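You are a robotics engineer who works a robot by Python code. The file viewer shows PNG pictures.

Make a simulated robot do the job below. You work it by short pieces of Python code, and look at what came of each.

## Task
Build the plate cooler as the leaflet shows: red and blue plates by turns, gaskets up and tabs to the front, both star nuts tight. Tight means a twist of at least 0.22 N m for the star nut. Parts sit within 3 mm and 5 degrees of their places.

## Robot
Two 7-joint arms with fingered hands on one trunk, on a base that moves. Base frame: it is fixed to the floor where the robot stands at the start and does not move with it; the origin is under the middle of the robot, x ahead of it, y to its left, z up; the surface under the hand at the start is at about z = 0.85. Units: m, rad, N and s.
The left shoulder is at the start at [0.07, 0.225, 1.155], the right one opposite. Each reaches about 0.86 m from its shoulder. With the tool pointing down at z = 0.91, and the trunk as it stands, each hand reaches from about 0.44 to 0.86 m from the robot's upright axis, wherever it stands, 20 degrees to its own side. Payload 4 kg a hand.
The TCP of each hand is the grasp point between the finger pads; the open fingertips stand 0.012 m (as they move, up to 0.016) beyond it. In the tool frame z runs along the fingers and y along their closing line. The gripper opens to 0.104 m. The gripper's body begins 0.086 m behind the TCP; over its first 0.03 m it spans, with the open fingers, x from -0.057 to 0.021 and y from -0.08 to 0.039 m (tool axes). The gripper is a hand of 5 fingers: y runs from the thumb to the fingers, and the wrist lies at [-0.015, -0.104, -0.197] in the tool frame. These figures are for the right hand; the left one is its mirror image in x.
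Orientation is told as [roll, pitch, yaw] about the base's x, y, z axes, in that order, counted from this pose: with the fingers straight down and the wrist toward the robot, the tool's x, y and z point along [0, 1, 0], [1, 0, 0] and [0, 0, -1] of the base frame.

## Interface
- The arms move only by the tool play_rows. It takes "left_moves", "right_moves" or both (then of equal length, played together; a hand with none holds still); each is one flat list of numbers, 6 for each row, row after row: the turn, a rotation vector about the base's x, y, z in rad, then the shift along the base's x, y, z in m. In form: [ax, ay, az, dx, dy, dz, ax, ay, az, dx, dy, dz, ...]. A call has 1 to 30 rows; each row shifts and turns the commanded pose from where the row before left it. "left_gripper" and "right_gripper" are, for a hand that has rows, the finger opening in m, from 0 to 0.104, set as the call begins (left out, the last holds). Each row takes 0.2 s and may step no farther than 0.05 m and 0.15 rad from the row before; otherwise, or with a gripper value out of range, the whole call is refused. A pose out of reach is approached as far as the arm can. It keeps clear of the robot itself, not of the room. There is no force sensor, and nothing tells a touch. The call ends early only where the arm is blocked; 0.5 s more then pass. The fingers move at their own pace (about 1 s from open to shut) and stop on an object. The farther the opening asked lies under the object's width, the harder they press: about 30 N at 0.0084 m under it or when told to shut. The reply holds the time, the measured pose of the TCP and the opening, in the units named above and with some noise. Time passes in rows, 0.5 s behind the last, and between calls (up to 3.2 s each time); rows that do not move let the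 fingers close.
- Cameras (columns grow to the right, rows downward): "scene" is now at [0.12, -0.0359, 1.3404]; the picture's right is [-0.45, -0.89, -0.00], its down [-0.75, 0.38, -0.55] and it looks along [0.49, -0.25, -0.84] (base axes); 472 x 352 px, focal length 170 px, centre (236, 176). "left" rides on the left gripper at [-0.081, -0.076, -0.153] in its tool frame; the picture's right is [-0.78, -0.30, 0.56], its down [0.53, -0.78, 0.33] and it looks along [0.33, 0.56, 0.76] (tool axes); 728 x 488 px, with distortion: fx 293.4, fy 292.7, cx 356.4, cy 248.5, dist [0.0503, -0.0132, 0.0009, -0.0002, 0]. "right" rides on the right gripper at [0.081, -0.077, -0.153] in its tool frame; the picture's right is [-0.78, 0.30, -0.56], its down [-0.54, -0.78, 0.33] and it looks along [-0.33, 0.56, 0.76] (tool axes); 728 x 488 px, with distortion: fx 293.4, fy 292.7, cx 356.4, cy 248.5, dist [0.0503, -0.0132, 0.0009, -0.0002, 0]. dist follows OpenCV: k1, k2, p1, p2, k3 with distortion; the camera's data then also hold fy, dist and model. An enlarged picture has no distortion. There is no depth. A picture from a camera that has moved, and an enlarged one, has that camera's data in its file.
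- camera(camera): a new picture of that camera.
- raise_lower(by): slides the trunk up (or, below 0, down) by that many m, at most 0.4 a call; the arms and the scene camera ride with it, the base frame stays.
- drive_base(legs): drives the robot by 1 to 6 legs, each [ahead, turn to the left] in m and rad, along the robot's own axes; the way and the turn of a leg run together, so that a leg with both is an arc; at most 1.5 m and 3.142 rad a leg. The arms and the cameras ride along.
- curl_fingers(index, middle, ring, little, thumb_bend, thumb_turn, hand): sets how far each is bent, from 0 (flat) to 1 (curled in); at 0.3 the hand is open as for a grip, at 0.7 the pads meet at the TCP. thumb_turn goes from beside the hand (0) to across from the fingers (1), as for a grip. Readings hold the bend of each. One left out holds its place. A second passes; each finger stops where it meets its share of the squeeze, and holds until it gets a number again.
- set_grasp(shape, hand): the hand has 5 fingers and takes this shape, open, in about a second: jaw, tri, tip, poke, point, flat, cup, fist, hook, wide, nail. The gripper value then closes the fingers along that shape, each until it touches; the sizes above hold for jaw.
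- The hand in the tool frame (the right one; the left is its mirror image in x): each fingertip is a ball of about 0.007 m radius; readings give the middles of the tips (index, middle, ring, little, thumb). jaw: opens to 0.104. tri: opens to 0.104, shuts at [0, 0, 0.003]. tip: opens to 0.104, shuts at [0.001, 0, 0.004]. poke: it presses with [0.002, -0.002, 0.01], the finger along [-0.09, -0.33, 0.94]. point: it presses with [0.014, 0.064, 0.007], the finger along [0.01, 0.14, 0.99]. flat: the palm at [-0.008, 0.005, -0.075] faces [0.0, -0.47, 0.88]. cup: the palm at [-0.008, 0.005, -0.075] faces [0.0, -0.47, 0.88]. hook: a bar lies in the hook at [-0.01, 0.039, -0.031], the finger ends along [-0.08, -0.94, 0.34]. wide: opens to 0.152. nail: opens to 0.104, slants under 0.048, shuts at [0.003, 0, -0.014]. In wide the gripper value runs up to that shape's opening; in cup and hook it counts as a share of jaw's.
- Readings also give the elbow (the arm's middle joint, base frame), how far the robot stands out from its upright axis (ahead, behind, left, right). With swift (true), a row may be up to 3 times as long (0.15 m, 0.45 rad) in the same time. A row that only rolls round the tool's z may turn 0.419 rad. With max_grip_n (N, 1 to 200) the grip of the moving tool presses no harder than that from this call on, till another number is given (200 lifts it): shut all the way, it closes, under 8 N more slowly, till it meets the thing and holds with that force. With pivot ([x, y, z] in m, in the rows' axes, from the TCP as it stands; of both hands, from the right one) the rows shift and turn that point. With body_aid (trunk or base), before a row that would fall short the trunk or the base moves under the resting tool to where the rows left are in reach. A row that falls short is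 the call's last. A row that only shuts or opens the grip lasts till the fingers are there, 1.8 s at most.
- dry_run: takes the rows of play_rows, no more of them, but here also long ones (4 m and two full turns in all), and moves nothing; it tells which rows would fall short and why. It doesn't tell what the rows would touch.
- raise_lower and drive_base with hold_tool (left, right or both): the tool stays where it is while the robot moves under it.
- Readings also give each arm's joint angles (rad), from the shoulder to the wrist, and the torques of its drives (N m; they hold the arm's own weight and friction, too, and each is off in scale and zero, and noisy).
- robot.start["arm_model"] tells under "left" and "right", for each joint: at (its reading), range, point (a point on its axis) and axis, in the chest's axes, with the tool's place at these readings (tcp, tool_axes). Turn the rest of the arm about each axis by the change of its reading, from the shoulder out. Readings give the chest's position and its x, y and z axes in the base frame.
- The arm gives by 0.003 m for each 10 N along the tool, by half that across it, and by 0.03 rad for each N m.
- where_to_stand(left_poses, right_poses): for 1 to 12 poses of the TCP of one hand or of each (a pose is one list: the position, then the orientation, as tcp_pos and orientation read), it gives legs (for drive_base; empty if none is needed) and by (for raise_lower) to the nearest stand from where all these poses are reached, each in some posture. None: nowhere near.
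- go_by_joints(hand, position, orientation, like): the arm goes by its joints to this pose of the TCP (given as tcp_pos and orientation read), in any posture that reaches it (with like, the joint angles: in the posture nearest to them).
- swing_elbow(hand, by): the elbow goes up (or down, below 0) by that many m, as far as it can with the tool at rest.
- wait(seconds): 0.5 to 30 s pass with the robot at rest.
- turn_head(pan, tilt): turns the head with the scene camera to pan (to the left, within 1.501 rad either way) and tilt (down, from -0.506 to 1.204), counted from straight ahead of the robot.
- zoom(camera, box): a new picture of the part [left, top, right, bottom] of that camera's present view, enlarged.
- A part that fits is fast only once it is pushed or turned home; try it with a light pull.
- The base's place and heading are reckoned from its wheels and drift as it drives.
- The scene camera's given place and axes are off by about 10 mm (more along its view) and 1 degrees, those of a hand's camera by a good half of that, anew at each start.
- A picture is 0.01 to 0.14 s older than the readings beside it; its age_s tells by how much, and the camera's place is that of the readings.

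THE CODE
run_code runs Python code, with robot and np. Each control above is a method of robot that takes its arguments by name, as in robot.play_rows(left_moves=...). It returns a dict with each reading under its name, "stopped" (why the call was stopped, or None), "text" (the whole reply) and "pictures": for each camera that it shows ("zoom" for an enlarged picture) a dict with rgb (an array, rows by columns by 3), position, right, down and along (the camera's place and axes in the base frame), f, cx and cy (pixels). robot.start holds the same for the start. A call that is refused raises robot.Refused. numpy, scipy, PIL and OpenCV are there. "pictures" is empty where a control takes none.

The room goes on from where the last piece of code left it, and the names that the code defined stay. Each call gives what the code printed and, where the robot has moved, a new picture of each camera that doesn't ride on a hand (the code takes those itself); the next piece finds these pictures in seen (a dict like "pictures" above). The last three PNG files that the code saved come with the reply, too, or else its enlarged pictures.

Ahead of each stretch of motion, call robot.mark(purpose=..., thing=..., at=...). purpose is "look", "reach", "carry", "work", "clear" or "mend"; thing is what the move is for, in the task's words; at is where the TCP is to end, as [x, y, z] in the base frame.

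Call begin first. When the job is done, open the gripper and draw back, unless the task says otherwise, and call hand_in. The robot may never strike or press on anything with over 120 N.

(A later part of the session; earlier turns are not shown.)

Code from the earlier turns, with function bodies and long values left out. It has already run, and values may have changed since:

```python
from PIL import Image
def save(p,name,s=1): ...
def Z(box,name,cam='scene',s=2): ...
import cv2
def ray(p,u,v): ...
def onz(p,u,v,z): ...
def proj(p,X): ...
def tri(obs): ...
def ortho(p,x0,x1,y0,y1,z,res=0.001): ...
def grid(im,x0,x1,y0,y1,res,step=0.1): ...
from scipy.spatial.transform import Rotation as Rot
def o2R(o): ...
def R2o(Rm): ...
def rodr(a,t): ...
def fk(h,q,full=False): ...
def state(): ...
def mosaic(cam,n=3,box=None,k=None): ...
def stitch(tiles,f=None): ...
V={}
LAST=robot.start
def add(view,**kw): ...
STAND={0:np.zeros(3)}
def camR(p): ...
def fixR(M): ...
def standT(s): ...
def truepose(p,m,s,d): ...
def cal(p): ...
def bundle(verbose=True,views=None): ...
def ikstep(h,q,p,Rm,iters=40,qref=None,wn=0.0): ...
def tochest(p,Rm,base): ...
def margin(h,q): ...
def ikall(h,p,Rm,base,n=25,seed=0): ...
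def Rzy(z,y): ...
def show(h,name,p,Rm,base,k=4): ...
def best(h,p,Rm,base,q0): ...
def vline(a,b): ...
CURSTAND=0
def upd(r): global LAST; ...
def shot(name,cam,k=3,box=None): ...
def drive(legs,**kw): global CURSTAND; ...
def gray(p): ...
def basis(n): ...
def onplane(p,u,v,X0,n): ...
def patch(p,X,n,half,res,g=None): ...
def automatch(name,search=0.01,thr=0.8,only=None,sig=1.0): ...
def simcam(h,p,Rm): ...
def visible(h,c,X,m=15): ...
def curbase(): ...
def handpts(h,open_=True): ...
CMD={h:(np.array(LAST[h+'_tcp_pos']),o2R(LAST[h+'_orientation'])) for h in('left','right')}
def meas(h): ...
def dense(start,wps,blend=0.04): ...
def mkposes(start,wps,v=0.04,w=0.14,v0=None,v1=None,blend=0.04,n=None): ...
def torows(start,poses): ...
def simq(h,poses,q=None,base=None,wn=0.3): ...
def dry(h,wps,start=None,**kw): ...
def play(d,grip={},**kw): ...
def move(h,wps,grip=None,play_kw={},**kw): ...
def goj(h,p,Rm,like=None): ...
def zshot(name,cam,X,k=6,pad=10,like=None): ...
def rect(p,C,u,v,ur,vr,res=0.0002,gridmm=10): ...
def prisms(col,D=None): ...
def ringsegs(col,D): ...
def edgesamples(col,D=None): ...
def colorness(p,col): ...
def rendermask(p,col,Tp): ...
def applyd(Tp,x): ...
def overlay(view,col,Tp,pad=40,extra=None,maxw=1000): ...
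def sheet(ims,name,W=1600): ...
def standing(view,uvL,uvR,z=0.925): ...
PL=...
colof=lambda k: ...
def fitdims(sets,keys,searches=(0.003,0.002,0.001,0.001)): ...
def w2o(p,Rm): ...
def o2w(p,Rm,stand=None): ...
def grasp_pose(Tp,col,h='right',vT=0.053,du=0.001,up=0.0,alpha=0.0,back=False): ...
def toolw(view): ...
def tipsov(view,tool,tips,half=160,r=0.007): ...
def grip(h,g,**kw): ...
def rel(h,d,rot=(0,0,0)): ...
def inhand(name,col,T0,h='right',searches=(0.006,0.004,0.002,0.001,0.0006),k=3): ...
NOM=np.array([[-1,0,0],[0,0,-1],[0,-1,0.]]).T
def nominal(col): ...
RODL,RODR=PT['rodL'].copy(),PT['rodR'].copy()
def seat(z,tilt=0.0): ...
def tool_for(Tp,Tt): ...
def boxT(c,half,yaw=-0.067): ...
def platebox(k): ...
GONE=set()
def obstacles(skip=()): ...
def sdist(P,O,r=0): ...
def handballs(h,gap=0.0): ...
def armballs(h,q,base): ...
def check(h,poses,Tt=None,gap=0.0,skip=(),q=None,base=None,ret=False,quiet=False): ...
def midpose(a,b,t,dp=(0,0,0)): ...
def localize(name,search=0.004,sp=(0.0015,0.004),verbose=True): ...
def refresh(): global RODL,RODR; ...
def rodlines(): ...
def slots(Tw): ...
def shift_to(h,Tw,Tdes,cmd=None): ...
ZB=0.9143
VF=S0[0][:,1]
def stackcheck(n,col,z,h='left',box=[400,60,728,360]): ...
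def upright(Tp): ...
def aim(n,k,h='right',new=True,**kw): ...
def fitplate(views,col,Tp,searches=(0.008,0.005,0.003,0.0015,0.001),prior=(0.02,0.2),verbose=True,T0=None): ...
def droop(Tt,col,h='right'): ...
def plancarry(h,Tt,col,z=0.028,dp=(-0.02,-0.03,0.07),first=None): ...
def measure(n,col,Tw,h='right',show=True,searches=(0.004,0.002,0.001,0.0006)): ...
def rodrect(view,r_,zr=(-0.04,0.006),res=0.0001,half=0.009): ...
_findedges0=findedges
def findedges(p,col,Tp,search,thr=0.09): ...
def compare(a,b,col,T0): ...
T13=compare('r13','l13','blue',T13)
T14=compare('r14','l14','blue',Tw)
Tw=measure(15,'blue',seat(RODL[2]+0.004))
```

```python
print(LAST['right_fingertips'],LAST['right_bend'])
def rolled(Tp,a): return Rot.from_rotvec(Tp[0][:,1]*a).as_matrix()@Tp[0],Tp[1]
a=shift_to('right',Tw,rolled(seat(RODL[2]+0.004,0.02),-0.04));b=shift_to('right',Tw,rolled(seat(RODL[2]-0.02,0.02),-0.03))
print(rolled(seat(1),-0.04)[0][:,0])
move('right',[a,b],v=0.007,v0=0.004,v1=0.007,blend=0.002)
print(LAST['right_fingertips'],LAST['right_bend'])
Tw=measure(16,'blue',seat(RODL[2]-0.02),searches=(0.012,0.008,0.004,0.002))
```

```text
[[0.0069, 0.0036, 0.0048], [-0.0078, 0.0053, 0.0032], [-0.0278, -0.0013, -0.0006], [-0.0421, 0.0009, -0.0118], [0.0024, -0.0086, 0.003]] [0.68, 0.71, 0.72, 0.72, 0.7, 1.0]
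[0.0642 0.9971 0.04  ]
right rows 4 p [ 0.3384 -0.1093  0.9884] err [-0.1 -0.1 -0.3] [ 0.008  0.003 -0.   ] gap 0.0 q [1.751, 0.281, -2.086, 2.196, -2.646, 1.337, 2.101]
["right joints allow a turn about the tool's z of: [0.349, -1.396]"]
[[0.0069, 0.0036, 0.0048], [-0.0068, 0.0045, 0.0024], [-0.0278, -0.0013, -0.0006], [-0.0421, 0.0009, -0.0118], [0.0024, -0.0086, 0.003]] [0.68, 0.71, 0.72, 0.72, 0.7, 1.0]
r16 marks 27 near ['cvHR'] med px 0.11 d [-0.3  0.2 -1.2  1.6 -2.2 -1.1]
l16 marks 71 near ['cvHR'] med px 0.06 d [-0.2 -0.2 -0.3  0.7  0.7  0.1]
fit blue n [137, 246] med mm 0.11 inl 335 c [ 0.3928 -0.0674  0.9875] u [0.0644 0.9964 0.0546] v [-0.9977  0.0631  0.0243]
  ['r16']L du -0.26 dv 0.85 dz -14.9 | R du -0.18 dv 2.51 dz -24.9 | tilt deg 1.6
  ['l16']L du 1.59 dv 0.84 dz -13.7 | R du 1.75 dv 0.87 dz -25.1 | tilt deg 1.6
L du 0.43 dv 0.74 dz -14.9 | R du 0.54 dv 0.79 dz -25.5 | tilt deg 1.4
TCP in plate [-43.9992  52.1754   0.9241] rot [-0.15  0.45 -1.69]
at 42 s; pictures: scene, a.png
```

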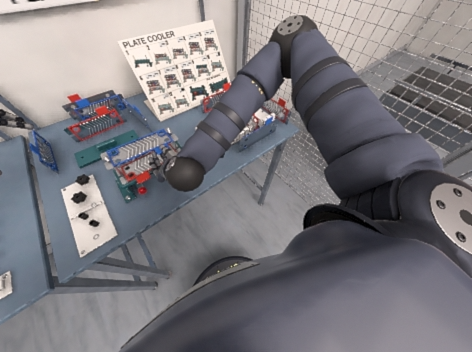

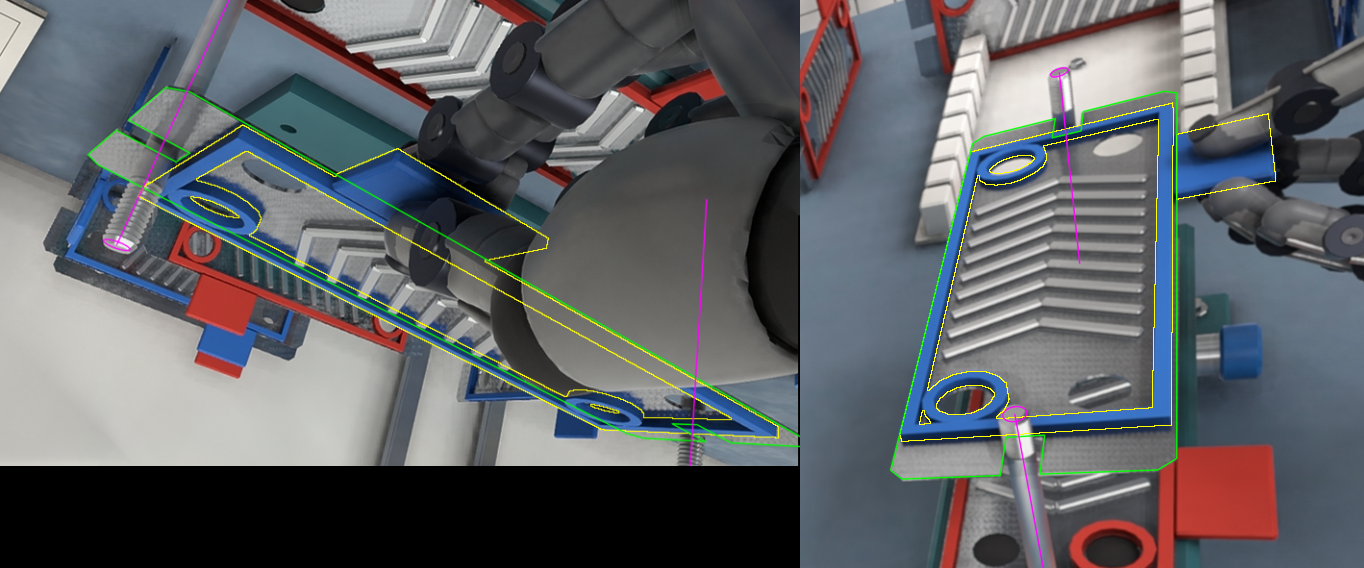

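```python
NST=1;PITCH=0.004
def lower(h,Tw,tilt,gap=0.002):
    tilt=np.radians(tilt);z=ZB+NST*PITCH+gap+0.036*np.sin(tilt)
    a=shift_to(h,Tw,seat((Tw[1][2]+z)/2,tilt*0.5));b=shift_to(h,Tw,seat(z,tilt))
    ps=mkposes(CMD[h],[a,b],v=0.018,w=0.06,v0=0.008,v1=0.004);check(h,ps,None,gap=0.012);play({h:ps});return seat(z,tilt)
def letgo(h,thing,g=0.014,back=0.04,up=0.003):
    out=rel(h,standT(STAND[CURSTAND])[0].T@VF*back+[0,0,up]);robot.mark(purpose='clear',thing=thing,at=out[0].tolist())
    grip(h,g);move(h,[out],v=0.02,v0=0.006,v1=0.015)
T_=lower('right',Tw,10)
shot('l17','left',3,[400,60,728,360]);localize('l17');T_=fitplate(['l17'],'blue',T_,searches=(0.006,0.004,0.002,0.001),prior=(0.001,0.1));slots(T_)
sheet([overlay('l17','blue',T_,150,maxw=800)],'a.png')
```

```text
rows 4 near: [('hand', 'base', 3, 3), ('hand', 'capB', 16, 3), ('hand', 'table', 49, 3)]
  ik err max 0.0000 margin 0.23 q end [ 1.55  0.32 -1.97  2.1  -2.58  1.35  1.86]
right rows 4 p [ 0.3396 -0.1105  0.9374] err [-0.7 -0.8 -0.6] [-0.     0.001  0.001] gap 0.0 q [1.7, 0.25, -2.115, 2.096, -2.531, 1.25, 2.007]
["right joints allow a turn about the tool's z of: [0.698, -1.222]"]
l17 marks 16 near [] med px 0.05 d [ 0.2 -0.  -0.1  1.2  0.1 -0.2]
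fit blue n [236] med mm 0.07 inl 177 c [ 0.3937 -0.0658  0.9289] u [ 0.0653  0.9971 -0.0379] v [-0.9895  0.0696  0.1263]
L du 2.17 dv -0.13 dz -82.1 | R du 2.14 dv 0.09 dz -75.4 | tilt deg 7.3
at 43 s; pictures: scene, a.png
```

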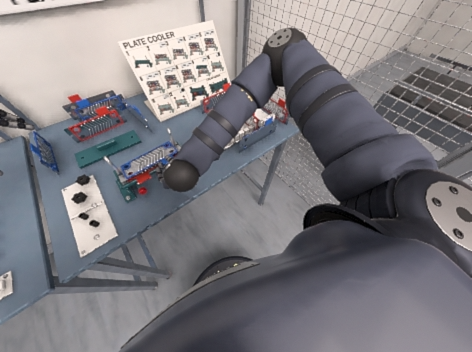

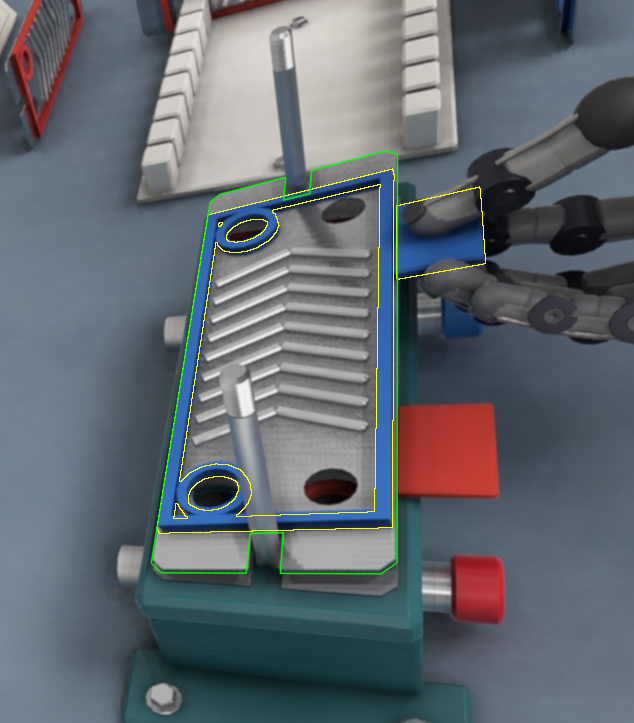

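```python
letgo('right','blue plate 1')
sheet([stackcheck(18,'blue',ZB+NST*PITCH)],'a.png');NST=2
def planreach(h,k,via,frac=(0.1,0.6),up=0.04,upv=0.07,**kw):
    g=w2o(*grasp_pose(upright(PL[k]),colof(k),h,up=up,**kw));c=CMD[h]
    w1=(c[0]+[-0.005,-0.005 if h=='right' else 0.005,upv],midpose(c,g,frac[0])[1]);w2=(np.array(via),midpose(c,g,frac[1])[1]);w3=(g[0]+[0,0,0.03],g[1])
    ps=mkposes(c,[w1,w2,w3,g],blend=0.1,v=0.045,w=0.14);check(h,ps,None,gap=0.034)
    print(robot.dry_run(**{h+'_moves':torows(c,ps[:30]).ravel().tolist()})['text'].split('\n')[0]);return ps
ps=planreach('right','Rb',[0.31,-0.33,1.06])
```

```text
right rows 1 p [ 0.3398 -0.1104  0.9375] err [-0.5 -0.7 -0.5] [0.002 0.002 0.001] gap 0.0169 q [1.698, 0.251, -2.115, 2.096, -2.534, 1.25, 2.009]
["right joints allow a turn about the tool's z of: [0.698, -1.222]"]
tips [[0.0051, 0.0146, 0.0043], [-0.0114, 0.0142, 0.0036], [-0.0284, 0.0145, 0.0003], [-0.0426, 0.0172, -0.0117], [0.0001, -0.0145, 0.003]] bend [0.64, 0.64, 0.65, 0.65, 0.63, 1.0]
right rows 3 p [ 0.2998 -0.1067  0.9408] err [-0.6  0.4 -0.2] [0.002 0.001 0.001] gap 0.0162 q [1.696, 0.246, -2.115, 2.222, -2.555, 1.356, 2.086]
["right joints allow a turn about the tool's z of: [0.524, -1.222]"]
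l18 marks 16 near [] med px 0.06 d [ 0.3 -0.2 -0.   1.2  0.3 -0.1]
fit blue n [296] med mm 0.07 inl 238 c [ 0.3934 -0.0672  0.9194] u [0.0643 0.9979 0.0047] v [-0.9979  0.0643 -0.0016]
L du 0.79 dv 0.21 dz -87.7 | R du 0.62 dv 0.23 dz -89.0 | tilt deg -0.1
z over base mm 5.054966891707924
rows 17 near: [('hand', 'Rbt', 27, 16), ('hand', 'Rb', 49, 16)]
  ik err max 0.0000 margin 0.23 q end [ 1.81  0.75 -1.99  1.44 -1.94  1.64 -1.09]
every row is in reach
at 46 s; pictures: scene, a.png
```

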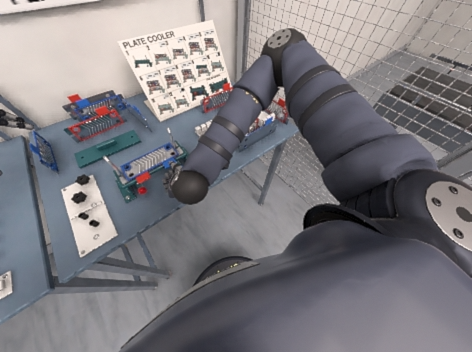

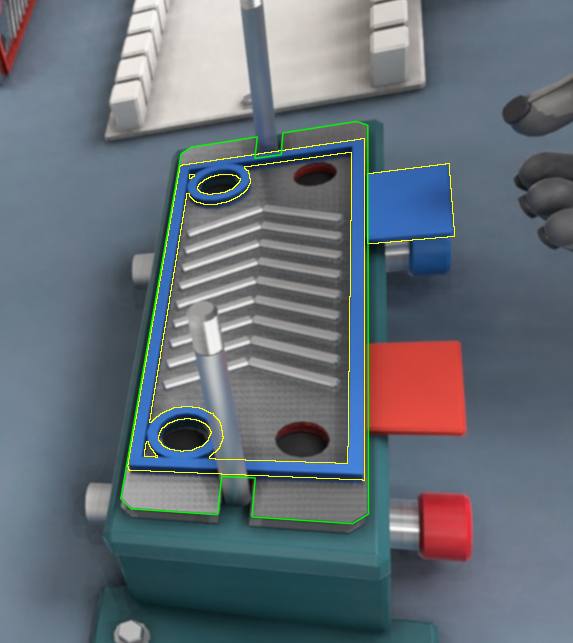

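```python
def pick(n,k,thing,ps,h='right',lift=0.07,liftd=(0,0,0),**kw):
    col=colof(k)
    robot.mark(purpose='reach',thing=thing,at=(ps[-1][0]-[0,0,0.04]).tolist())
    play({h:ps},{h:0.034})
    g=aim(n,k,h,**kw);d=g[0]-CMD[h][0]
    assert np.linalg.norm(d[:2])<0.008 and -0.047<d[2]<-0.033,d
    move(h,[(g[0]+[0,0,0.02],g[1]),g],v=0.02,blend=0.01)
    grip(h,0.0);GONE.add(k)
    robot.mark(purpose='carry',thing=thing,at=[0.342,-0.019,0.94+NST*PITCH] if col=='red' else [0.339,-0.11,0.94+NST*PITCH])
    move(h,[rel(h,np.array([0,0,lift])+liftd)],v=0.035,v0=0.008,v1=0.025)
    print(LAST[h+'_fingertips'])
    nm='%s%sb'%(h[0],n)
    Tt,Tw=inhand(nm,col,nominal(col),h,searches=(0.012,0.008,0.004,0.002,0.001,0.0006))
    sheet([overlay(nm,col,Tw,100,maxw=800)],'a.png');return Tt
Tt=pick(19,'Rb','red plate 2',ps)
ps,Td=plancarry('right',Tt,'red',dp=(-0.02,-0.04,0.09))
```

```text
right rows 17 p [ 0.3387 -0.4964  0.9837] err [-1.4 -0.9 -0.9] [-0.002  0.    -0.003] gap 0.0338 q [1.902, 0.716, -2.154, 1.443, -1.847, 1.56, -1.056]
["right joints allow a turn about the tool's z of: [1.222, -1.571]"]
fit red n [193] med mm 0.05 inl 187 c [ 0.3851 -0.4994  0.8919] u [-0.998   0.0629 -0.0005] v [-0.0005 -0.0005  1.    ]
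map diff [-0.4822  1.0702  0.2862] to go (tool) [ 0.4994 -0.592  38.831 ] rot [ 0.0637 -0.2173  0.2566] tool-cmd [-0.8684  0.5986 -0.8804]
right rows 3 p [ 0.3409 -0.4952  0.9448] err [ 0.4 -0.2 -1. ] [-0.002 -0.001 -0.002] gap 0.0338 q [1.827, 0.703, -2.164, 1.424, -1.88, 1.504, -1.012]
["right joints allow a turn about the tool's z of: [1.396, -1.571]"]
right rows 1 p [ 0.3413 -0.4963  0.9432] err [ 0.8 -1.3 -2.6] [-0.003  0.002 -0.004] gap 0.0 q [1.827, 0.703, -2.166, 1.426, -1.881, 1.504, -1.011]
["right joints allow a turn about the tool's z of: [1.396, -1.571]"]
tips [[0.0066, 0.0044, 0.0044], [-0.0078, 0.0067, 0.004], [-0.0272, 0.0007, 0.0013], [-0.043, 0.0022, -0.0119], [0.0005, -0.0083, 0.0019]] bend [0.7, 0.7, 0.72, 0.72, 0.68, 1.0]
right rows 4 p [ 0.3394 -0.4953  1.016 ] err [-1.1 -0.3  0.2] [-0.001  0.001 -0.003] gap 0.0 q [1.946, 0.723, -2.122, 1.442, -1.831, 1.614, -1.094]
["right joints allow a turn about the tool's z of: [1.222, -1.571]"]
[[0.0066, 0.0044, 0.0044], [-0.0138, 0.0045, 0.0029], [-0.0272, 0.0007, 0.0013], [-0.043, 0.0022, -0.0119], [0.0005, -0.0083, 0.0019]]
fit red n [202] med mm 0.05 inl 202 c [ 0.3817 -0.495   0.9581] u [-0.9895  0.1173  0.0844] v [ 0.0658 -0.154   0.9859]
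TCP in plate [45.8514 53.3637  1.7988] rot [ 8.48 -4.44  3.27]
rows 19 near: [('plate', 'Bb', 22, 0), ('plate', 'rodL', 24, 18), ('plate', 'rodR', 35, 18), ('plate', 'Bbt', 36, 0), ('plate', 'rack', 45, 0), ('hand', 'rodL', 47, 18)]
  ik err max 0.0000 margin 0.32 q end [ 1.88 -0.09 -1.91  1.93 -2.16  1.49  1.95]
every row is in reach
at 54 s; pictures: scene, a.png
```

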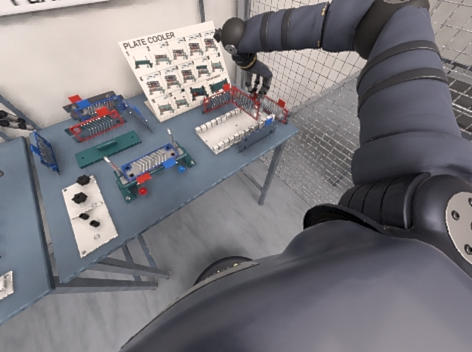

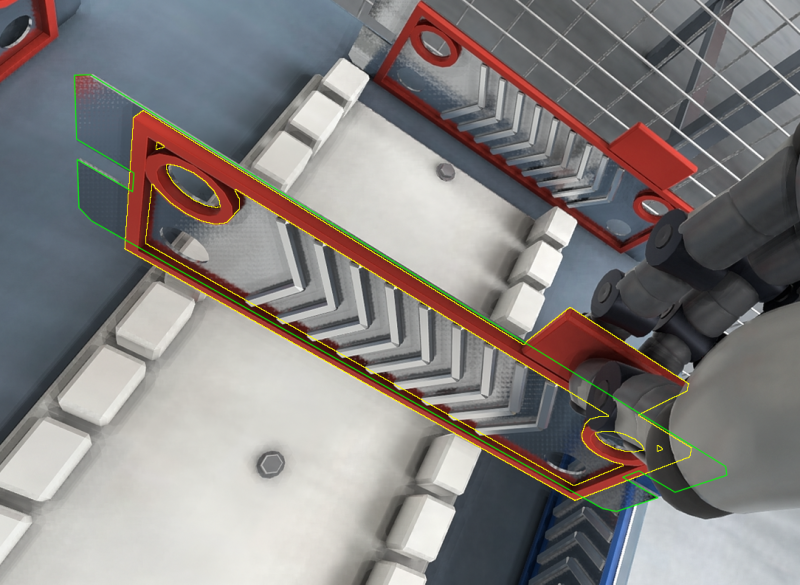

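```python
def over(n,col,ps,h='right',z=0.028):
    play({h:ps})
    Tw=measure(n,col,seat(RODL[2]+z),h,searches=(0.012,0.008,0.004,0.002),show=False)
    assert np.linalg.norm(Tw[1]-seat(RODL[2]+z)[1])<0.02
    move(h,[shift_to(h,Tw,seat(RODL[2]+0.007))],v=0.02,w=0.06)
    return measure('%sb'%n,col,seat(RODL[2]+0.007),h,searches=(0.008,0.004,0.002))
Tw=over(20,'red',ps)
```

```text
right rows 19 p [ 0.3438 -0.018   1.0386] err [0.2 0.7 1.3] [ 0.004 -0.001 -0.   ] gap 0.0 q [1.742, -0.038, -1.801, 1.932, -2.251, 1.62, 1.848]
["right joints allow a turn about the tool's z of: [1.047, -0.698]"]
r20 marks 26 near ['cvHR'] med px 0.16 d [ 0.4 -0.2  0.7  2.2  1.3  1. ]
l20 marks 71 near ['cvHR'] med px 0.06 d [-0.3 -0.4  0.   0.3  0.7 -0. ]
fit red n [197, 252] med mm 0.11 inl 422 c [ 0.3957 -0.0679  1.0365] u [ 0.041   0.9989 -0.0248] v [-0.9991  0.0413  0.0122]
  ['r20']L du 0.23 dv -0.71 dz 26.3 | R du 0.16 dv -4.28 dz 31.0 | tilt deg 0.7
  ['l20']L du 1.48 dv 0.14 dz 27.6 | R du 1.40 dv -4.35 dz 31.2 | tilt deg 0.9
L du 0.26 dv 0.00 dz 26.7 | R du 0.19 dv -4.37 dz 31.0 | tilt deg 0.7
TCP in plate [47.3652 53.2696  1.5315] rot [ 5.96 -4.8   4.9 ]
right rows 2 p [ 0.3417 -0.0174  1.0165] err [-0.9  0.2  0.7] [ 0.003 -0.     0.003] gap 0.0 q [1.632, -0.037, -1.799, 1.927, -2.361, 1.663, 1.864]
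["right joints allow a turn about the tool's z of: [0.873, -0.873]"]
r20b marks 23 near [] med px 0.16 d [ 0.1  0.2  0.2 -0.6 -0.6 -0.7]
l20b marks 71 near ['cvHR'] med px 0.07 d [-0.5 -0.5 -0.5  0.8  0.2 -0. ]
fit red n [201, 268] med mm 0.09 inl 418 c [ 0.3917 -0.0677  1.0155] u [ 0.0653  0.9978 -0.013 ] v [-0.9978  0.0654  0.007 ]
  ['r20b']L du 0.23 dv 0.98 dz 6.3 | R du 0.08 dv 2.08 dz 8.9 | tilt deg 0.3
  ['l20b']L du 1.32 dv 1.80 dz 7.9 | R du 1.16 dv 2.03 dz 9.5 | tilt deg 0.9
L du 0.18 dv 1.72 dz 6.8 | R du 0.03 dv 1.93 dz 8.8 | tilt deg 0.4
TCP in plate [47.2483 53.2709  1.2036] rot [ 5.5  -4.44  4.18]
at 59 s; pictures: scene, a.png
```

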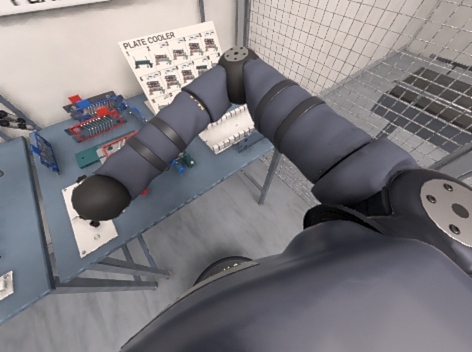

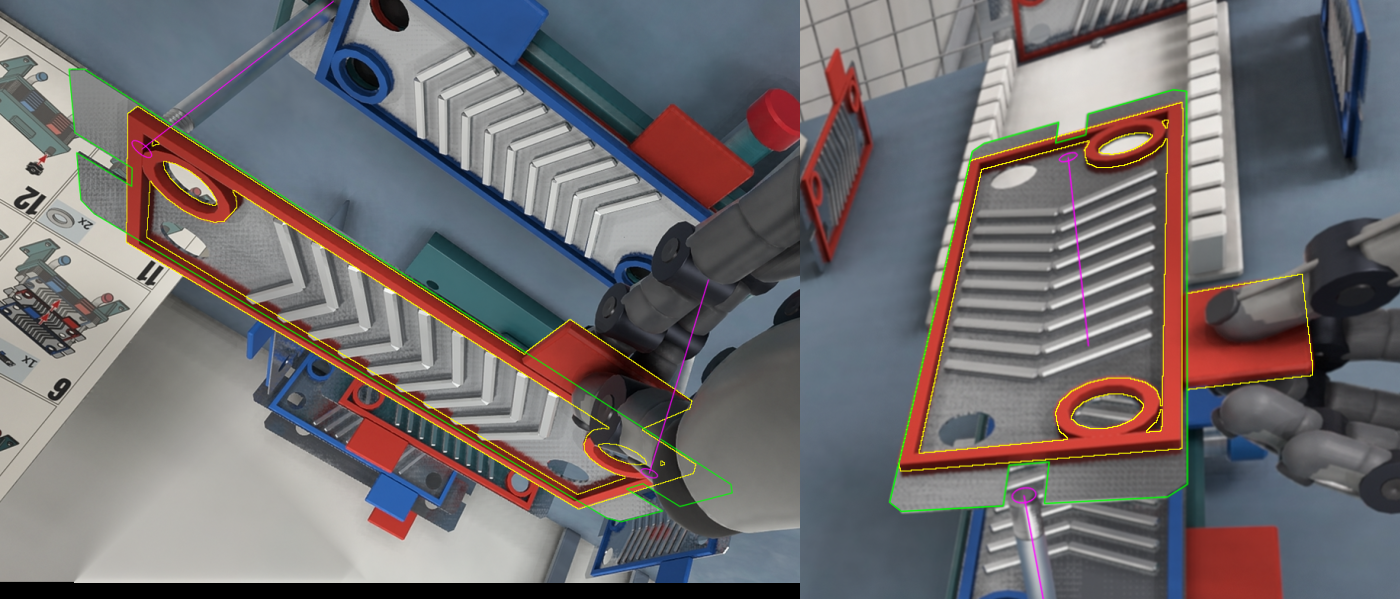

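```python
_obst0=obstacles
def obstacles(skip=()):
    O=_obst0(skip);S0=seat(ZB)
    if NST:
        O['stack']=(S0[0],S0[1]+[0,0,NST*PITCH/2],np.array([.105,.036,NST*PITCH/2]))
        for sg,top in((1,(NST-1)//2*2+1),(-1,NST//2*2)):
            if top:O['tabs%d'%sg]=(S0[0],S0[1]+S0[0]@[sg*.045,.049,top*PITCH/2],np.array([.02,.013,top*PITCH/2]))
    return {k:v for k,v in O.items() if k not in skip}
def thread(n,col,Tw,h='right',gain=0.85):
    def tgt(z):
        D=seat(z);D=(D[0],D[1]+(1-gain)*(Tw[1]-D[1])*[1,1,0]);return shift_to(h,Tw,D)
    move(h,[tgt(RODL[2]+0.004),tgt(RODL[2]-0.016)],v=0.006,v0=0.004,v1=0.006,blend=0.002)
    T_=measure(n,col,seat(RODL[2]-0.016),h,searches=(0.012,0.008,0.004,0.002))
    zs=[(T_[1]+T_[0]@[uu,0,0])[2]-RODL[2] for uu in(0.094,-0.094)]
    assert max(zs)<-0.006,zs
    return T_
Tw=thread(21,'red',Tw)
T_=lower('right',Tw,13)
shot('l22','left',3,[400,60,728,360]);localize('l22');T_=fitplate(['l22'],'red',T_,searches=(0.006,0.004,0.002,0.001),prior=(0.001,0.1));slots(T_)
sheet([overlay('l22','red',T_,150,maxw=800)],'b.png')
```

```text
right rows 5 p [ 0.3433 -0.019   0.9911] err [-0.8 -1.1 -0.9] [-0.002  0.004  0.005] gap 0.0 q [1.532, -0.024, -1.801, 1.909, -2.463, 1.679, 1.841]
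["right joints allow a turn about the tool's z of: [0.698, -0.873]"]
r21 marks 22 near [] med px 0.14 d [ 0.2  0.  -0.6 -1.9 -2.3  1.7]
l21 marks 71 near ['cvHR'] med px 0.06 d [-0.1 -0.6 -0.1  0.5  0.6  0. ]
fit red n [189, 275] med mm 0.13 inl 355 c [ 0.3934 -0.0691  0.99  ] u [ 0.0696  0.9973 -0.0222] v [-0.9975  0.0699  0.0125]
  ['r21']L du -0.40 dv -1.55 dz -20.1 | R du -0.50 dv 0.62 dz -15.7 | tilt deg 0.6
  ['l21']L du 0.87 dv -0.48 dz -17.5 | R du 0.73 dv 0.72 dz -14.7 | tilt deg 1.0
L du -1.08 dv -0.47 dz -19.5 | R du -1.20 dv 0.55 dz -15.7 | tilt deg 0.7
TCP in plate [47.7835 52.9737  0.9353] rot [ 4.98 -4.21  3.24]
rows 5 near: [('hand', 'tabs1', 4, 4), ('hand', 'stack', 10, 4), ('hand', 'base', 11, 4), ('hand', 'capR', 29, 4), ('hand', 'rodL', 44, 0)]
  ik err max 0.0000 margin 0.35 q end [ 1.63 -0.05 -1.91  1.81 -2.19  1.43  1.85]
right rows 5 p [ 0.3449 -0.0179  0.9462] err [-0.9 -0.7 -0.5] [ 0.005  0.    -0.001] gap 0.0 q [1.468, -0.002, -1.766, 1.813, -2.318, 1.573, 1.742]
["right joints allow a turn about the tool's z of: [1.047, -1.047]"]
l22 marks 16 near [] med px 0.06 d [ 0.2 -0.  -0.1  1.2  0.2 -0.1]
fit red n [241] med mm 0.08 inl 180 c [ 0.3931 -0.0651  0.9349] u [ 0.0647  0.9979 -0.0056] v [-0.9644  0.0639  0.2568]
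L du 2.92 dv 0.58 dz -73.1 | R du 2.75 dv 0.66 dz -72.4 | tilt deg 14.9
at 62 s; pictures: scene, a.png, b.png
```

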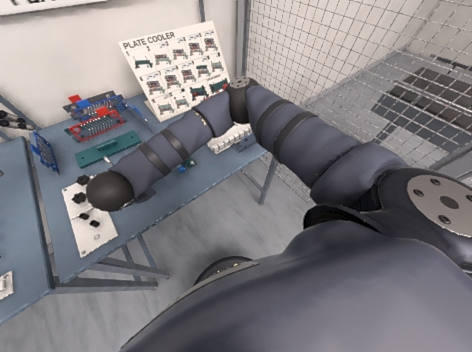

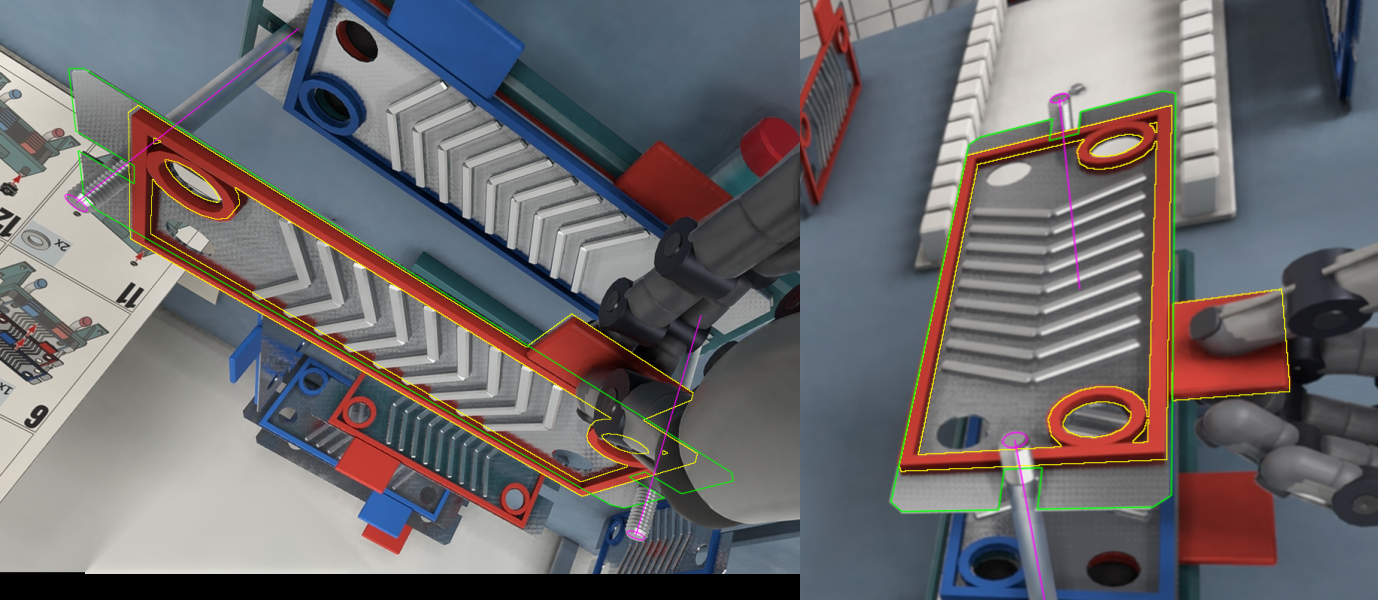

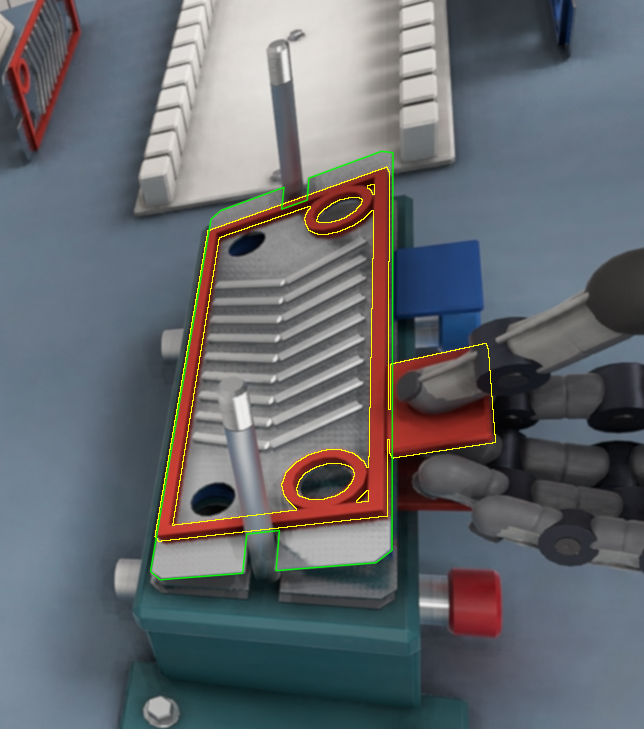

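```python
letgo('right','red plate 2',g=0.012,up=0.0)
sheet([stackcheck(23,'red',ZB+NST*PITCH)],'a.png');NST=3
ps=planreach('right','Bb',[0.28,-0.33,1.05])
```

```text
right rows 1 p [ 0.344  -0.0183  0.9494] err [-1.8 -1.1  2.7] [ 0.002 -0.003 -0.006] gap 0.0099 q [1.471, -0.002, -1.766, 1.815, -2.316, 1.576, 1.74]
["right joints allow a turn about the tool's z of: [1.047, -1.047]"]
tips [[0.0057, 0.0136, 0.0039], [-0.0104, 0.0102, 0.0036], [-0.0275, 0.0138, 0.0], [-0.0428, 0.0167, -0.0128], [-0.0001, -0.0133, 0.0035]] bend [0.65, 0.69, 0.65, 0.65, 0.67, 1.0]
right rows 3 p [ 0.3043 -0.0146  0.9466] err [-1.5  0.  -0.1] [ 0.003 -0.001 -0.003] gap 0.0103 q [1.454, -0.009, -1.777, 1.934, -2.33, 1.658, 1.838]
["right joints allow a turn about the tool's z of: [0.873, -0.873]"]
l23 marks 16 near [] med px 0.06 d [ 0.3 -0.1 -0.1  1.5  0.2 -0.1]
fit red n [282] med mm 0.07 inl 245 c [ 0.3938 -0.0648  0.9238] u [ 0.0713  0.9975 -0.0009] v [-0.9975  0.0713 -0.0001]
L du 3.22 dv -0.71 dz -83.8 | R du 3.06 dv 0.63 dz -84.0 | tilt deg -0.0
z over base mm 9.482794780238724
rows 15 near: [('hand', 'Bbt', 27, 14), ('hand', 'tabs1', 35, 0), ('hand', 'Bb', 50, 14)]
  ik err max 0.0000 margin 0.02 q end [ 1.79  0.68 -2.12  1.   -1.17  1.97  0.04]
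every row is in reach
at 64 s; pictures: scene, a.png
```

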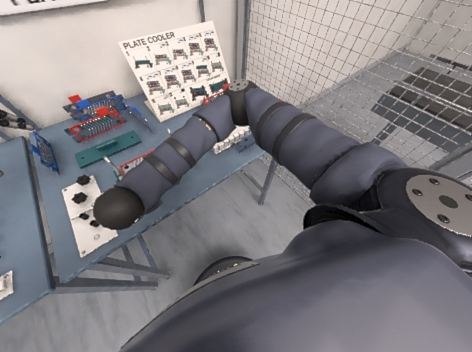

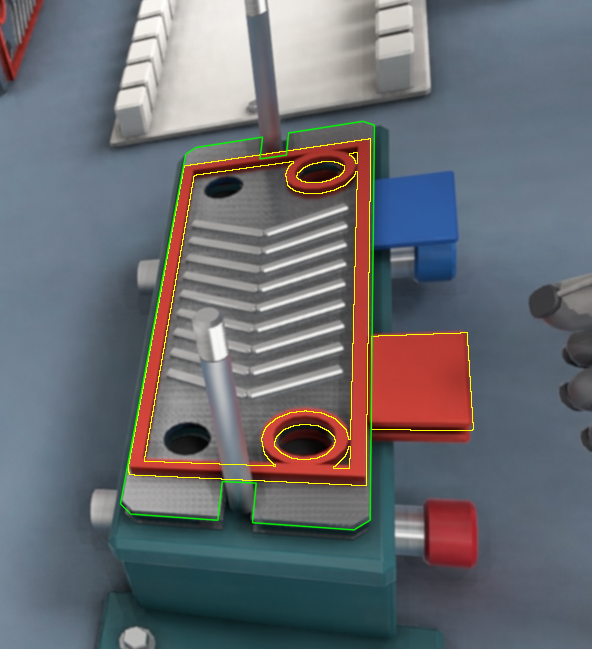

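```python
g0=w2o(*grasp_pose(upright(PL['Bb']),'blue'));gl=(g0[0]+[0,0,0.04],g0[1]);tg=w2o(*tool_for(seat(1.04),nominal('blue')))
seq=ps[1::2]+[ps[-1],g0,gl]+mkposes(gl,[midpose(gl,tg,0.55,(-0.02,-0.02,0.08)),tg],blend=0.1)
print(len(seq),robot.dry_run(right_moves=torows(CMD['right'],seq[:30]).ravel().tolist())['text'].split('\n')[0])
for q,e in simq('right',ps+seq[len(ps[1::2])+1:])[10:]:print(np.round(q,2),round(e,4))
Image.fromarray(np.zeros((4,4,3),np.uint8)).save('a.png')
```

```text
24 every row is in reach
[ 1.89  0.79 -1.93  1.43 -1.19  1.86  0.42] 0.0
[ 1.88  0.76 -2.    1.27 -1.17  1.93  0.28] 0.0
[ 1.85  0.73 -2.06  1.13 -1.17  1.98  0.15] 0.0
[ 1.83  0.68 -2.15  1.01 -1.15  1.99  0.04] 0.0
[ 1.79  0.68 -2.12  1.   -1.17  1.97  0.04] 0.0
[ 1.7   0.68 -2.09  0.98 -1.2   1.92  0.04] 0.0
[ 1.77  0.69 -2.08  1.   -1.2   1.99  0.05] 0.0
[ 1.83  0.75 -2.06  1.16 -1.19  1.92  0.16] 0.0
[ 1.88  0.81 -2.01  1.35 -1.19  1.84  0.29] 0.0
[ 1.93  0.87 -1.96  1.52 -1.21  1.76  0.42] 0.0
[ 1.96  0.91 -1.9   1.68 -1.25  1.68  0.55] 0.0
[ 1.97  0.93 -1.84  1.82 -1.3   1.6   0.67] 0.0
[ 1.99  0.93 -1.78  1.94 -1.36  1.53  0.8 ] 0.0
[ 1.98  0.91 -1.74  2.05 -1.46  1.46  0.94] 0.0
[ 1.95  0.86 -1.72  2.15 -1.61  1.39  1.11] 0.0
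[ 1.9   0.78 -1.73  2.22 -1.81  1.34  1.3 ] 0.0
[ 1.84  0.67 -1.75  2.26 -2.02  1.34  1.49] 0.0
[ 1.79  0.56 -1.78  2.27 -2.21  1.38  1.63] 0.0
[ 1.75  0.47 -1.81  2.26 -2.35  1.42  1.74] 0.0
[ 1.73  0.38 -1.85  2.24 -2.46  1.46  1.82] 0.0
[ 1.72  0.32 -1.88  2.22 -2.54  1.49  1.88] 0.0
at 64 s; pictures: scene
```

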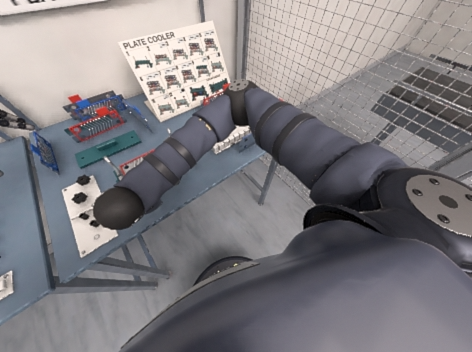

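```python
Tt=pick(24,'Bb','blue plate 2',ps,lift=0.04)
def droop(Tt,col,h='right'):
    r=[-2.4,0,2.2] if (col=='red')==(h=='right') else [-4.5,-1,1.5]
    if h=='left':r=[r[0],-r[1],-r[2]]
    dR=Rot.from_rotvec(np.radians(r)).as_matrix();return dR@Tt[0],dR@Tt[1]
ps,Td=plancarry('right',Tt,'blue',dp=(-0.02,-0.02,0.08))
```

```text
right rows 15 p [ 0.2552 -0.5053  0.9783] err [-1.   0.1 -0.6] [ 0.003 -0.     0.   ] gap 0.0305 q [1.777, 0.705, -2.073, 1.016, -1.201, 1.995, 0.052]
["right joints allow a turn about the tool's z of: [2.793, -3.142]"]
fit blue n [102] med mm 0.08 inl 89 c [ 0.2577 -0.4629  0.8863] u [ 0.0655  0.9979 -0.0002] v [-0.0002  0.0002  1.    ]
map diff [ 0.7469 -1.4098  0.4403] to go (tool) [ 3.2437 -1.9755 39.9243] rot [-0.3574 -0.1117  0.2099] tool-cmd [-0.746   1.7097  0.3882]
right rows 3 p [ 0.2571 -0.5092  0.9391] err [-0.7 -0.7  0.2] [ 0.002 -0.002 -0.004] gap 0.0305 q [1.714, 0.681, -2.114, 0.974, -1.194, 1.915, 0.024]
["right joints allow a turn about the tool's z of: [2.793, -3.142]"]
right rows 1 p [ 0.2569 -0.5092  0.9393] err [-0.9 -0.7  0.4] [ 0.003 -0.002 -0.004] gap 0.0002 q [1.714, 0.681, -2.114, 0.976, -1.194, 1.915, 0.024]
["right joints allow a turn about the tool's z of: [2.793, -3.142]"]
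tips [[0.0053, 0.0057, 0.0039], [-0.0104, 0.0068, 0.004], [-0.0276, 0.0024, 0.0011], [-0.0429, 0.0044, -0.0124], [-0.0006, -0.0078, 0.0028]] bend [0.7, 0.7, 0.71, 0.71, 0.7, 1.0]
right rows 3 p [ 0.2572 -0.5088  0.9789] err [-0.6 -0.3 -0. ] [ 0.002 -0.002 -0.004] gap 0.0002 q [1.784, 0.693, -2.098, 0.993, -1.19, 1.988, 0.033]
["right joints allow a turn about the tool's z of: [2.793, -3.142]"]
[[0.0062, 0.0068, 0.0052], [-0.0119, 0.0082, 0.0042], [-0.028, -0.0002, 0.0013], [-0.0432, 0.003, -0.0129], [0.0008, -0.0045, 0.0023]]
fit blue n [196] med mm 0.10 inl 157 c [ 0.2679 -0.4671  0.9255] u [ 0.0802  0.995  -0.0591] v [-0.2098  0.0748  0.9749]
TCP in plate [-44.6772  51.1108   3.3506] rot [12.37  3.61  0.34]
rows 14 near: [('plate', 'rodR', 24, 6), ('plate', 'rack', 24, 0), ('plate', 'rodL', 26, 13), ('plate', 'table', 43, 0)]
  ik err max 0.0000 margin 0.08 q end [ 1.77  0.35 -1.84  2.19 -2.34  1.4   1.74]
every row is in reach
at 71 s; pictures: scene, a.png
```

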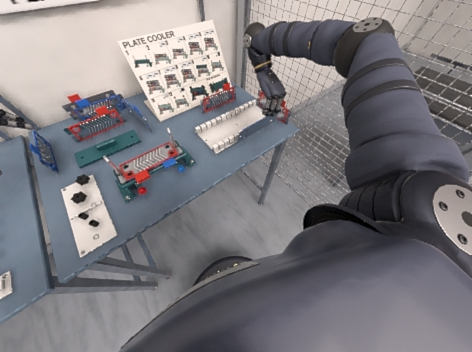

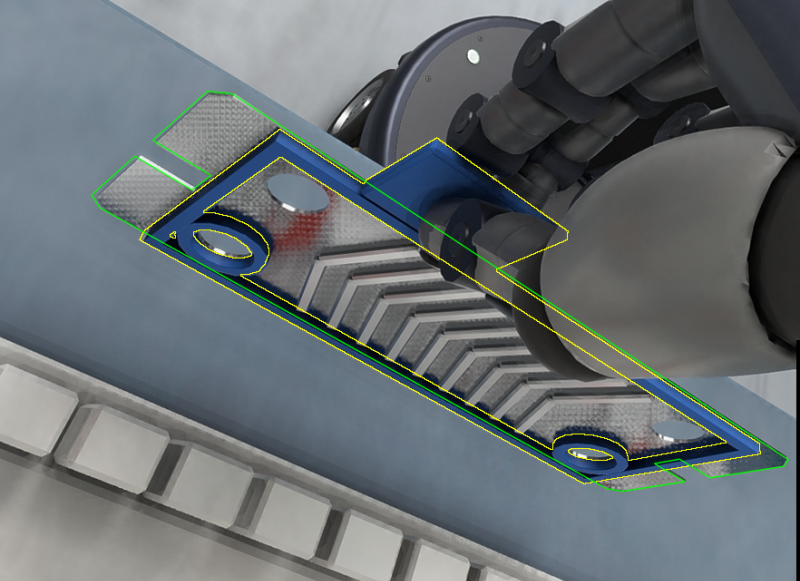

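```python
ps,Td=plancarry('right',Tt,'blue',dp=(-0.02,-0.03,0.105))
Tw=over(25,'blue',ps)
```

```text
rows 15 near: [('plate', 'rack', 26, 0), ('plate', 'rodL', 26, 14), ('plate', 'rodR', 30, 14), ('plate', 'table', 45, 0)]
  ik err max 0.0000 margin 0.07 q end [ 1.77  0.35 -1.84  2.19 -2.34  1.39  1.74]
every row is in reach
right rows 15 p [ 0.3408 -0.1102  1.0391] err [ 0.7 -1.   0.3] [0.005 0.001 0.005] gap 0.0002 q [1.904, 0.316, -1.972, 2.189, -2.302, 1.279, 1.841]
["right joints allow a turn about the tool's z of: [3.142, -1.396]"]
r25 marks 33 near ['cvHR'] med px 0.15 d [ 0.5 -0.2 -1.   1.1 -1.9  1.6]
l25 marks 71 near ['cvHR'] med px 0.06 d [-0.3 -0.  -0.3  0.6  0.7 -0.1]
fit blue n [89, 21] med mm 0.28 inl 64 c [ 0.4097 -0.0697  1.027 ] u [ 0.1794  0.9777 -0.1095] v [-0.9828  0.1731 -0.0649]
  ['r25']L du -2.45 dv -26.35 dz 9.5 | R du -0.15 dv -4.37 dz 30.1 | tilt deg -3.6
  ['l25']L du -1.07 dv -26.98 dz 9.8 | R du 1.06 dv -4.94 dz 28.8 | tilt deg -2.9
L du -1.81 dv -27.18 dz 9.2 | R du 0.43 dv -5.33 dz 29.4 | tilt deg -3.7
TCP in plate [-52.8821  60.8475   9.1853] rot [10.99  9.9  -4.64]
right rows 4 p [ 0.3293 -0.1171  1.0249] err [-0.2 -0.7  0.2] [0.005 0.004 0.   ] gap 0.0002 q [1.869, 0.473, -1.977, 2.251, -2.339, 1.093, 1.754]
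["right joints allow a turn about the tool's z of: [3.142, -1.571]"]
r25b marks 16 near [] med px 0.18 d [ 0.2  0.2 -0.7 -2.9 -1.8 -2.4]
l25b marks 71 near ['cvHR'] med px 0.06 d [-0.1 -0.5 -0.3  0.7  0.6  0.1]
fit blue n [139, 190] med mm 0.14 inl 243 c [ 0.3796 -0.0672  1.0146] u [-0.0567  0.9981 -0.0256] v [-0.9926 -0.0536  0.1089]
  ['r25b']L du -2.33 dv 24.93 dz 5.1 | R du -1.24 dv 3.82 dz 10.0 | tilt deg 6.7
  ['l25b']L du -0.64 dv 25.28 dz 4.8 | R du 0.60 dv 2.67 dz 8.6 | tilt deg 6.6
L du -0.74 dv 25.28 dz 4.7 | R du 0.53 dv 2.59 dz 9.1 | tilt deg 6.3
TCP in plate [-46.5687  53.4615   3.6758] rot [ 4.32  3.53 -6.54]
at 75 s; pictures: scene, a.png
```

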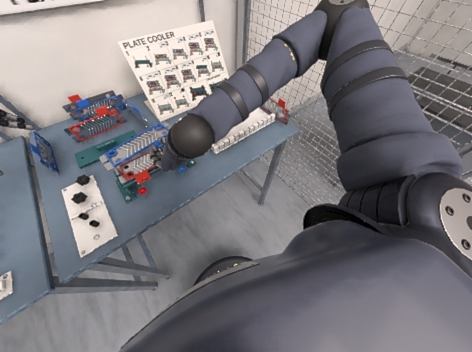

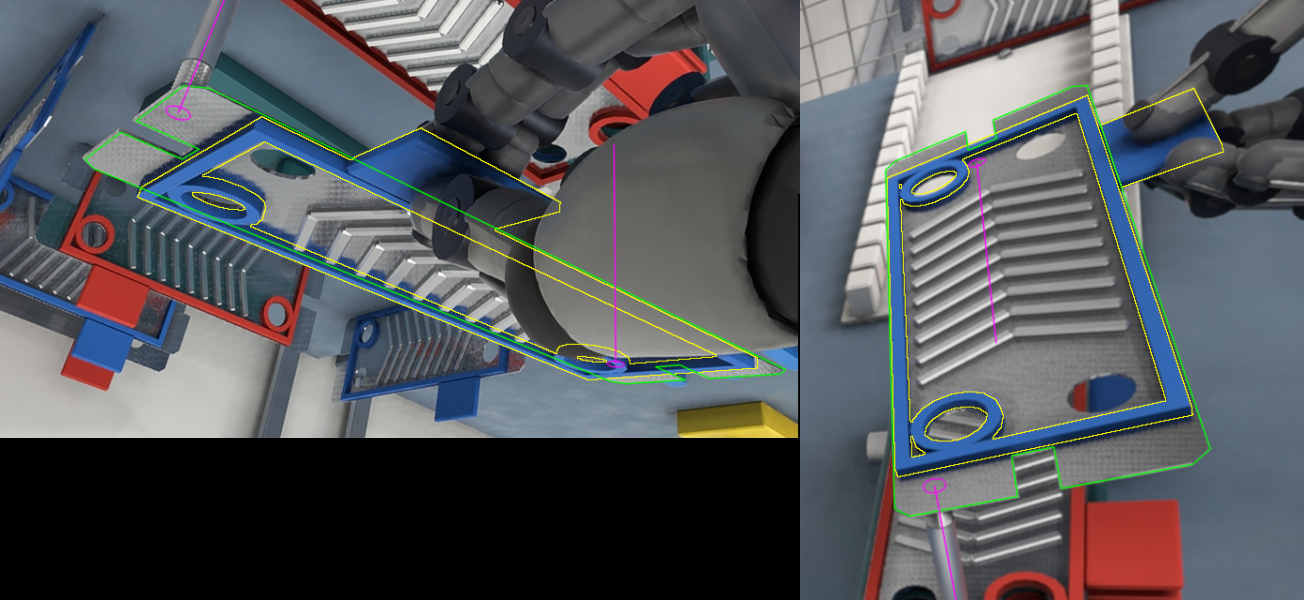

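```python
def score(views,col,Tp):
    P,_=edgesamples(col);n_=0
    for v in views:
        p=cal(V[v]);i,q,n=findedges(p,col,Tp,0.0006)
        if len(i):n_+=int((np.abs(((proj(p,P[i]@Tp[0].T+Tp[1])-q)*n).sum(1))*np.linalg.norm(Tp[1]-p['position'])/p['f']<0.0004).sum())
    return n_
def robustfit(views,col,T0,good=260,tries=14):
    sg=1 if col=='red' else -1;piv=T0[1]+T0[0]@[sg*.045,.052,.002];rs=np.random.RandomState(0);bestT,bs=None,-1
    for i in range(tries):
        dR=Rot.from_rotvec(T0[0]@(rs.uniform(-1,1,3)*[0.1,0.14,0.05]*(i>0))).as_matrix();Ti=(dR@T0[0],piv+dR@(T0[1]-piv))
        try:T_=fitplate(views,col,Ti,searches=(0.008,0.005,0.003,0.002,0.001,0.0006),prior=(0.008,0.1),verbose=False)
        except Exception as ex:continue
        s=score(views,col,T_)
        if s>bs:bestT,bs=T_,s
        if bs>=good:break
    return bestT,bs
def measure(n,col,Tw,h='right',show=True,searches=None,new=True,need=210):
    a,b=('r%s'%n,'l%s'%n)
    if new:
        shot(a,'right',3,[0,60,480,400] if h=='right' else [0,0,488,400]);shot(b,'left',3,[280,20,728,360] if h=='right' else [248,60,728,400])
        localize(a);localize(b)
    T_,s=robustfit([a,b],col,Tw,good=280);print('inliers',s,end=' ');slots(T_)
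    tl=toolw(a if h=='right' else b);Tt=(tl[1].T@T_[0],tl[1].T@(T_[1]-tl[0]))
    print('TCP in plate',-Tt[0].T@Tt[1]*1e3,'rot',np.round(np.degrees(Rot.from_matrix(Tt[0]@NOM.T).as_rotvec()),2))
    if show or s<need:sheet([overlay(a,col,T_,90,rodlines(),maxw=800),overlay(b,col,T_,90,rodlines(),maxw=600)],'a.png',1700)
    assert s>=need,'poor fit'
    return T_
measure(25,'blue',seat(RODL[2]+0.028),new=False,show=False)
Tw=measure('25b','blue',Tw,new=False,show=False)
move('right',[shift_to('right',Tw,seat(RODL[2]+0.008))],v=0.02,w=0.06)
Tw=measure('25c','blue',seat(RODL[2]+0.008))
```

```text
inliers 342 L du 1.86 dv 1.52 dz 9.5 | R du 2.66 dv -3.58 dz 27.5 | tilt deg 4.4
TCP in plate [-46.9197  53.421    3.1757] rot [ 3.46  1.9  -4.14]
inliers 244 L du -0.74 dv 25.28 dz 4.7 | R du 0.53 dv 2.59 dz 9.1 | tilt deg 6.3
TCP in plate [-46.5677  53.4632   3.6743] rot [ 4.32  3.53 -6.54]
right rows 4 p [ 0.3384 -0.1123  1.0179] err [ 1.3 -1.4 -0.6] [ 0.003 -0.001 -0.003] gap 0.0002 q [1.787, 0.38, -1.99, 2.232, -2.532, 1.255, 1.969]
["right joints allow a turn about the tool's z of: [3.316, -1.396]"]
r25c marks 28 near ['cvHR'] med px 0.15 d [ 0.1 -0.4 -0.8  2.6  0.9 -5.1]
l25c marks 71 near ['cvHR'] med px 0.06 d [-0.2 -0.2 -0.2  0.7  0.7 -0. ]
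inliers 329 L du 0.61 dv 1.67 dz 2.4 | R du 0.49 dv -0.77 dz 5.6 | tilt deg 2.0
TCP in plate [-46.4443  53.4261   2.8286] rot [ 2.26  2.85 -7.35]
at 77 s; pictures: scene, a.png
```

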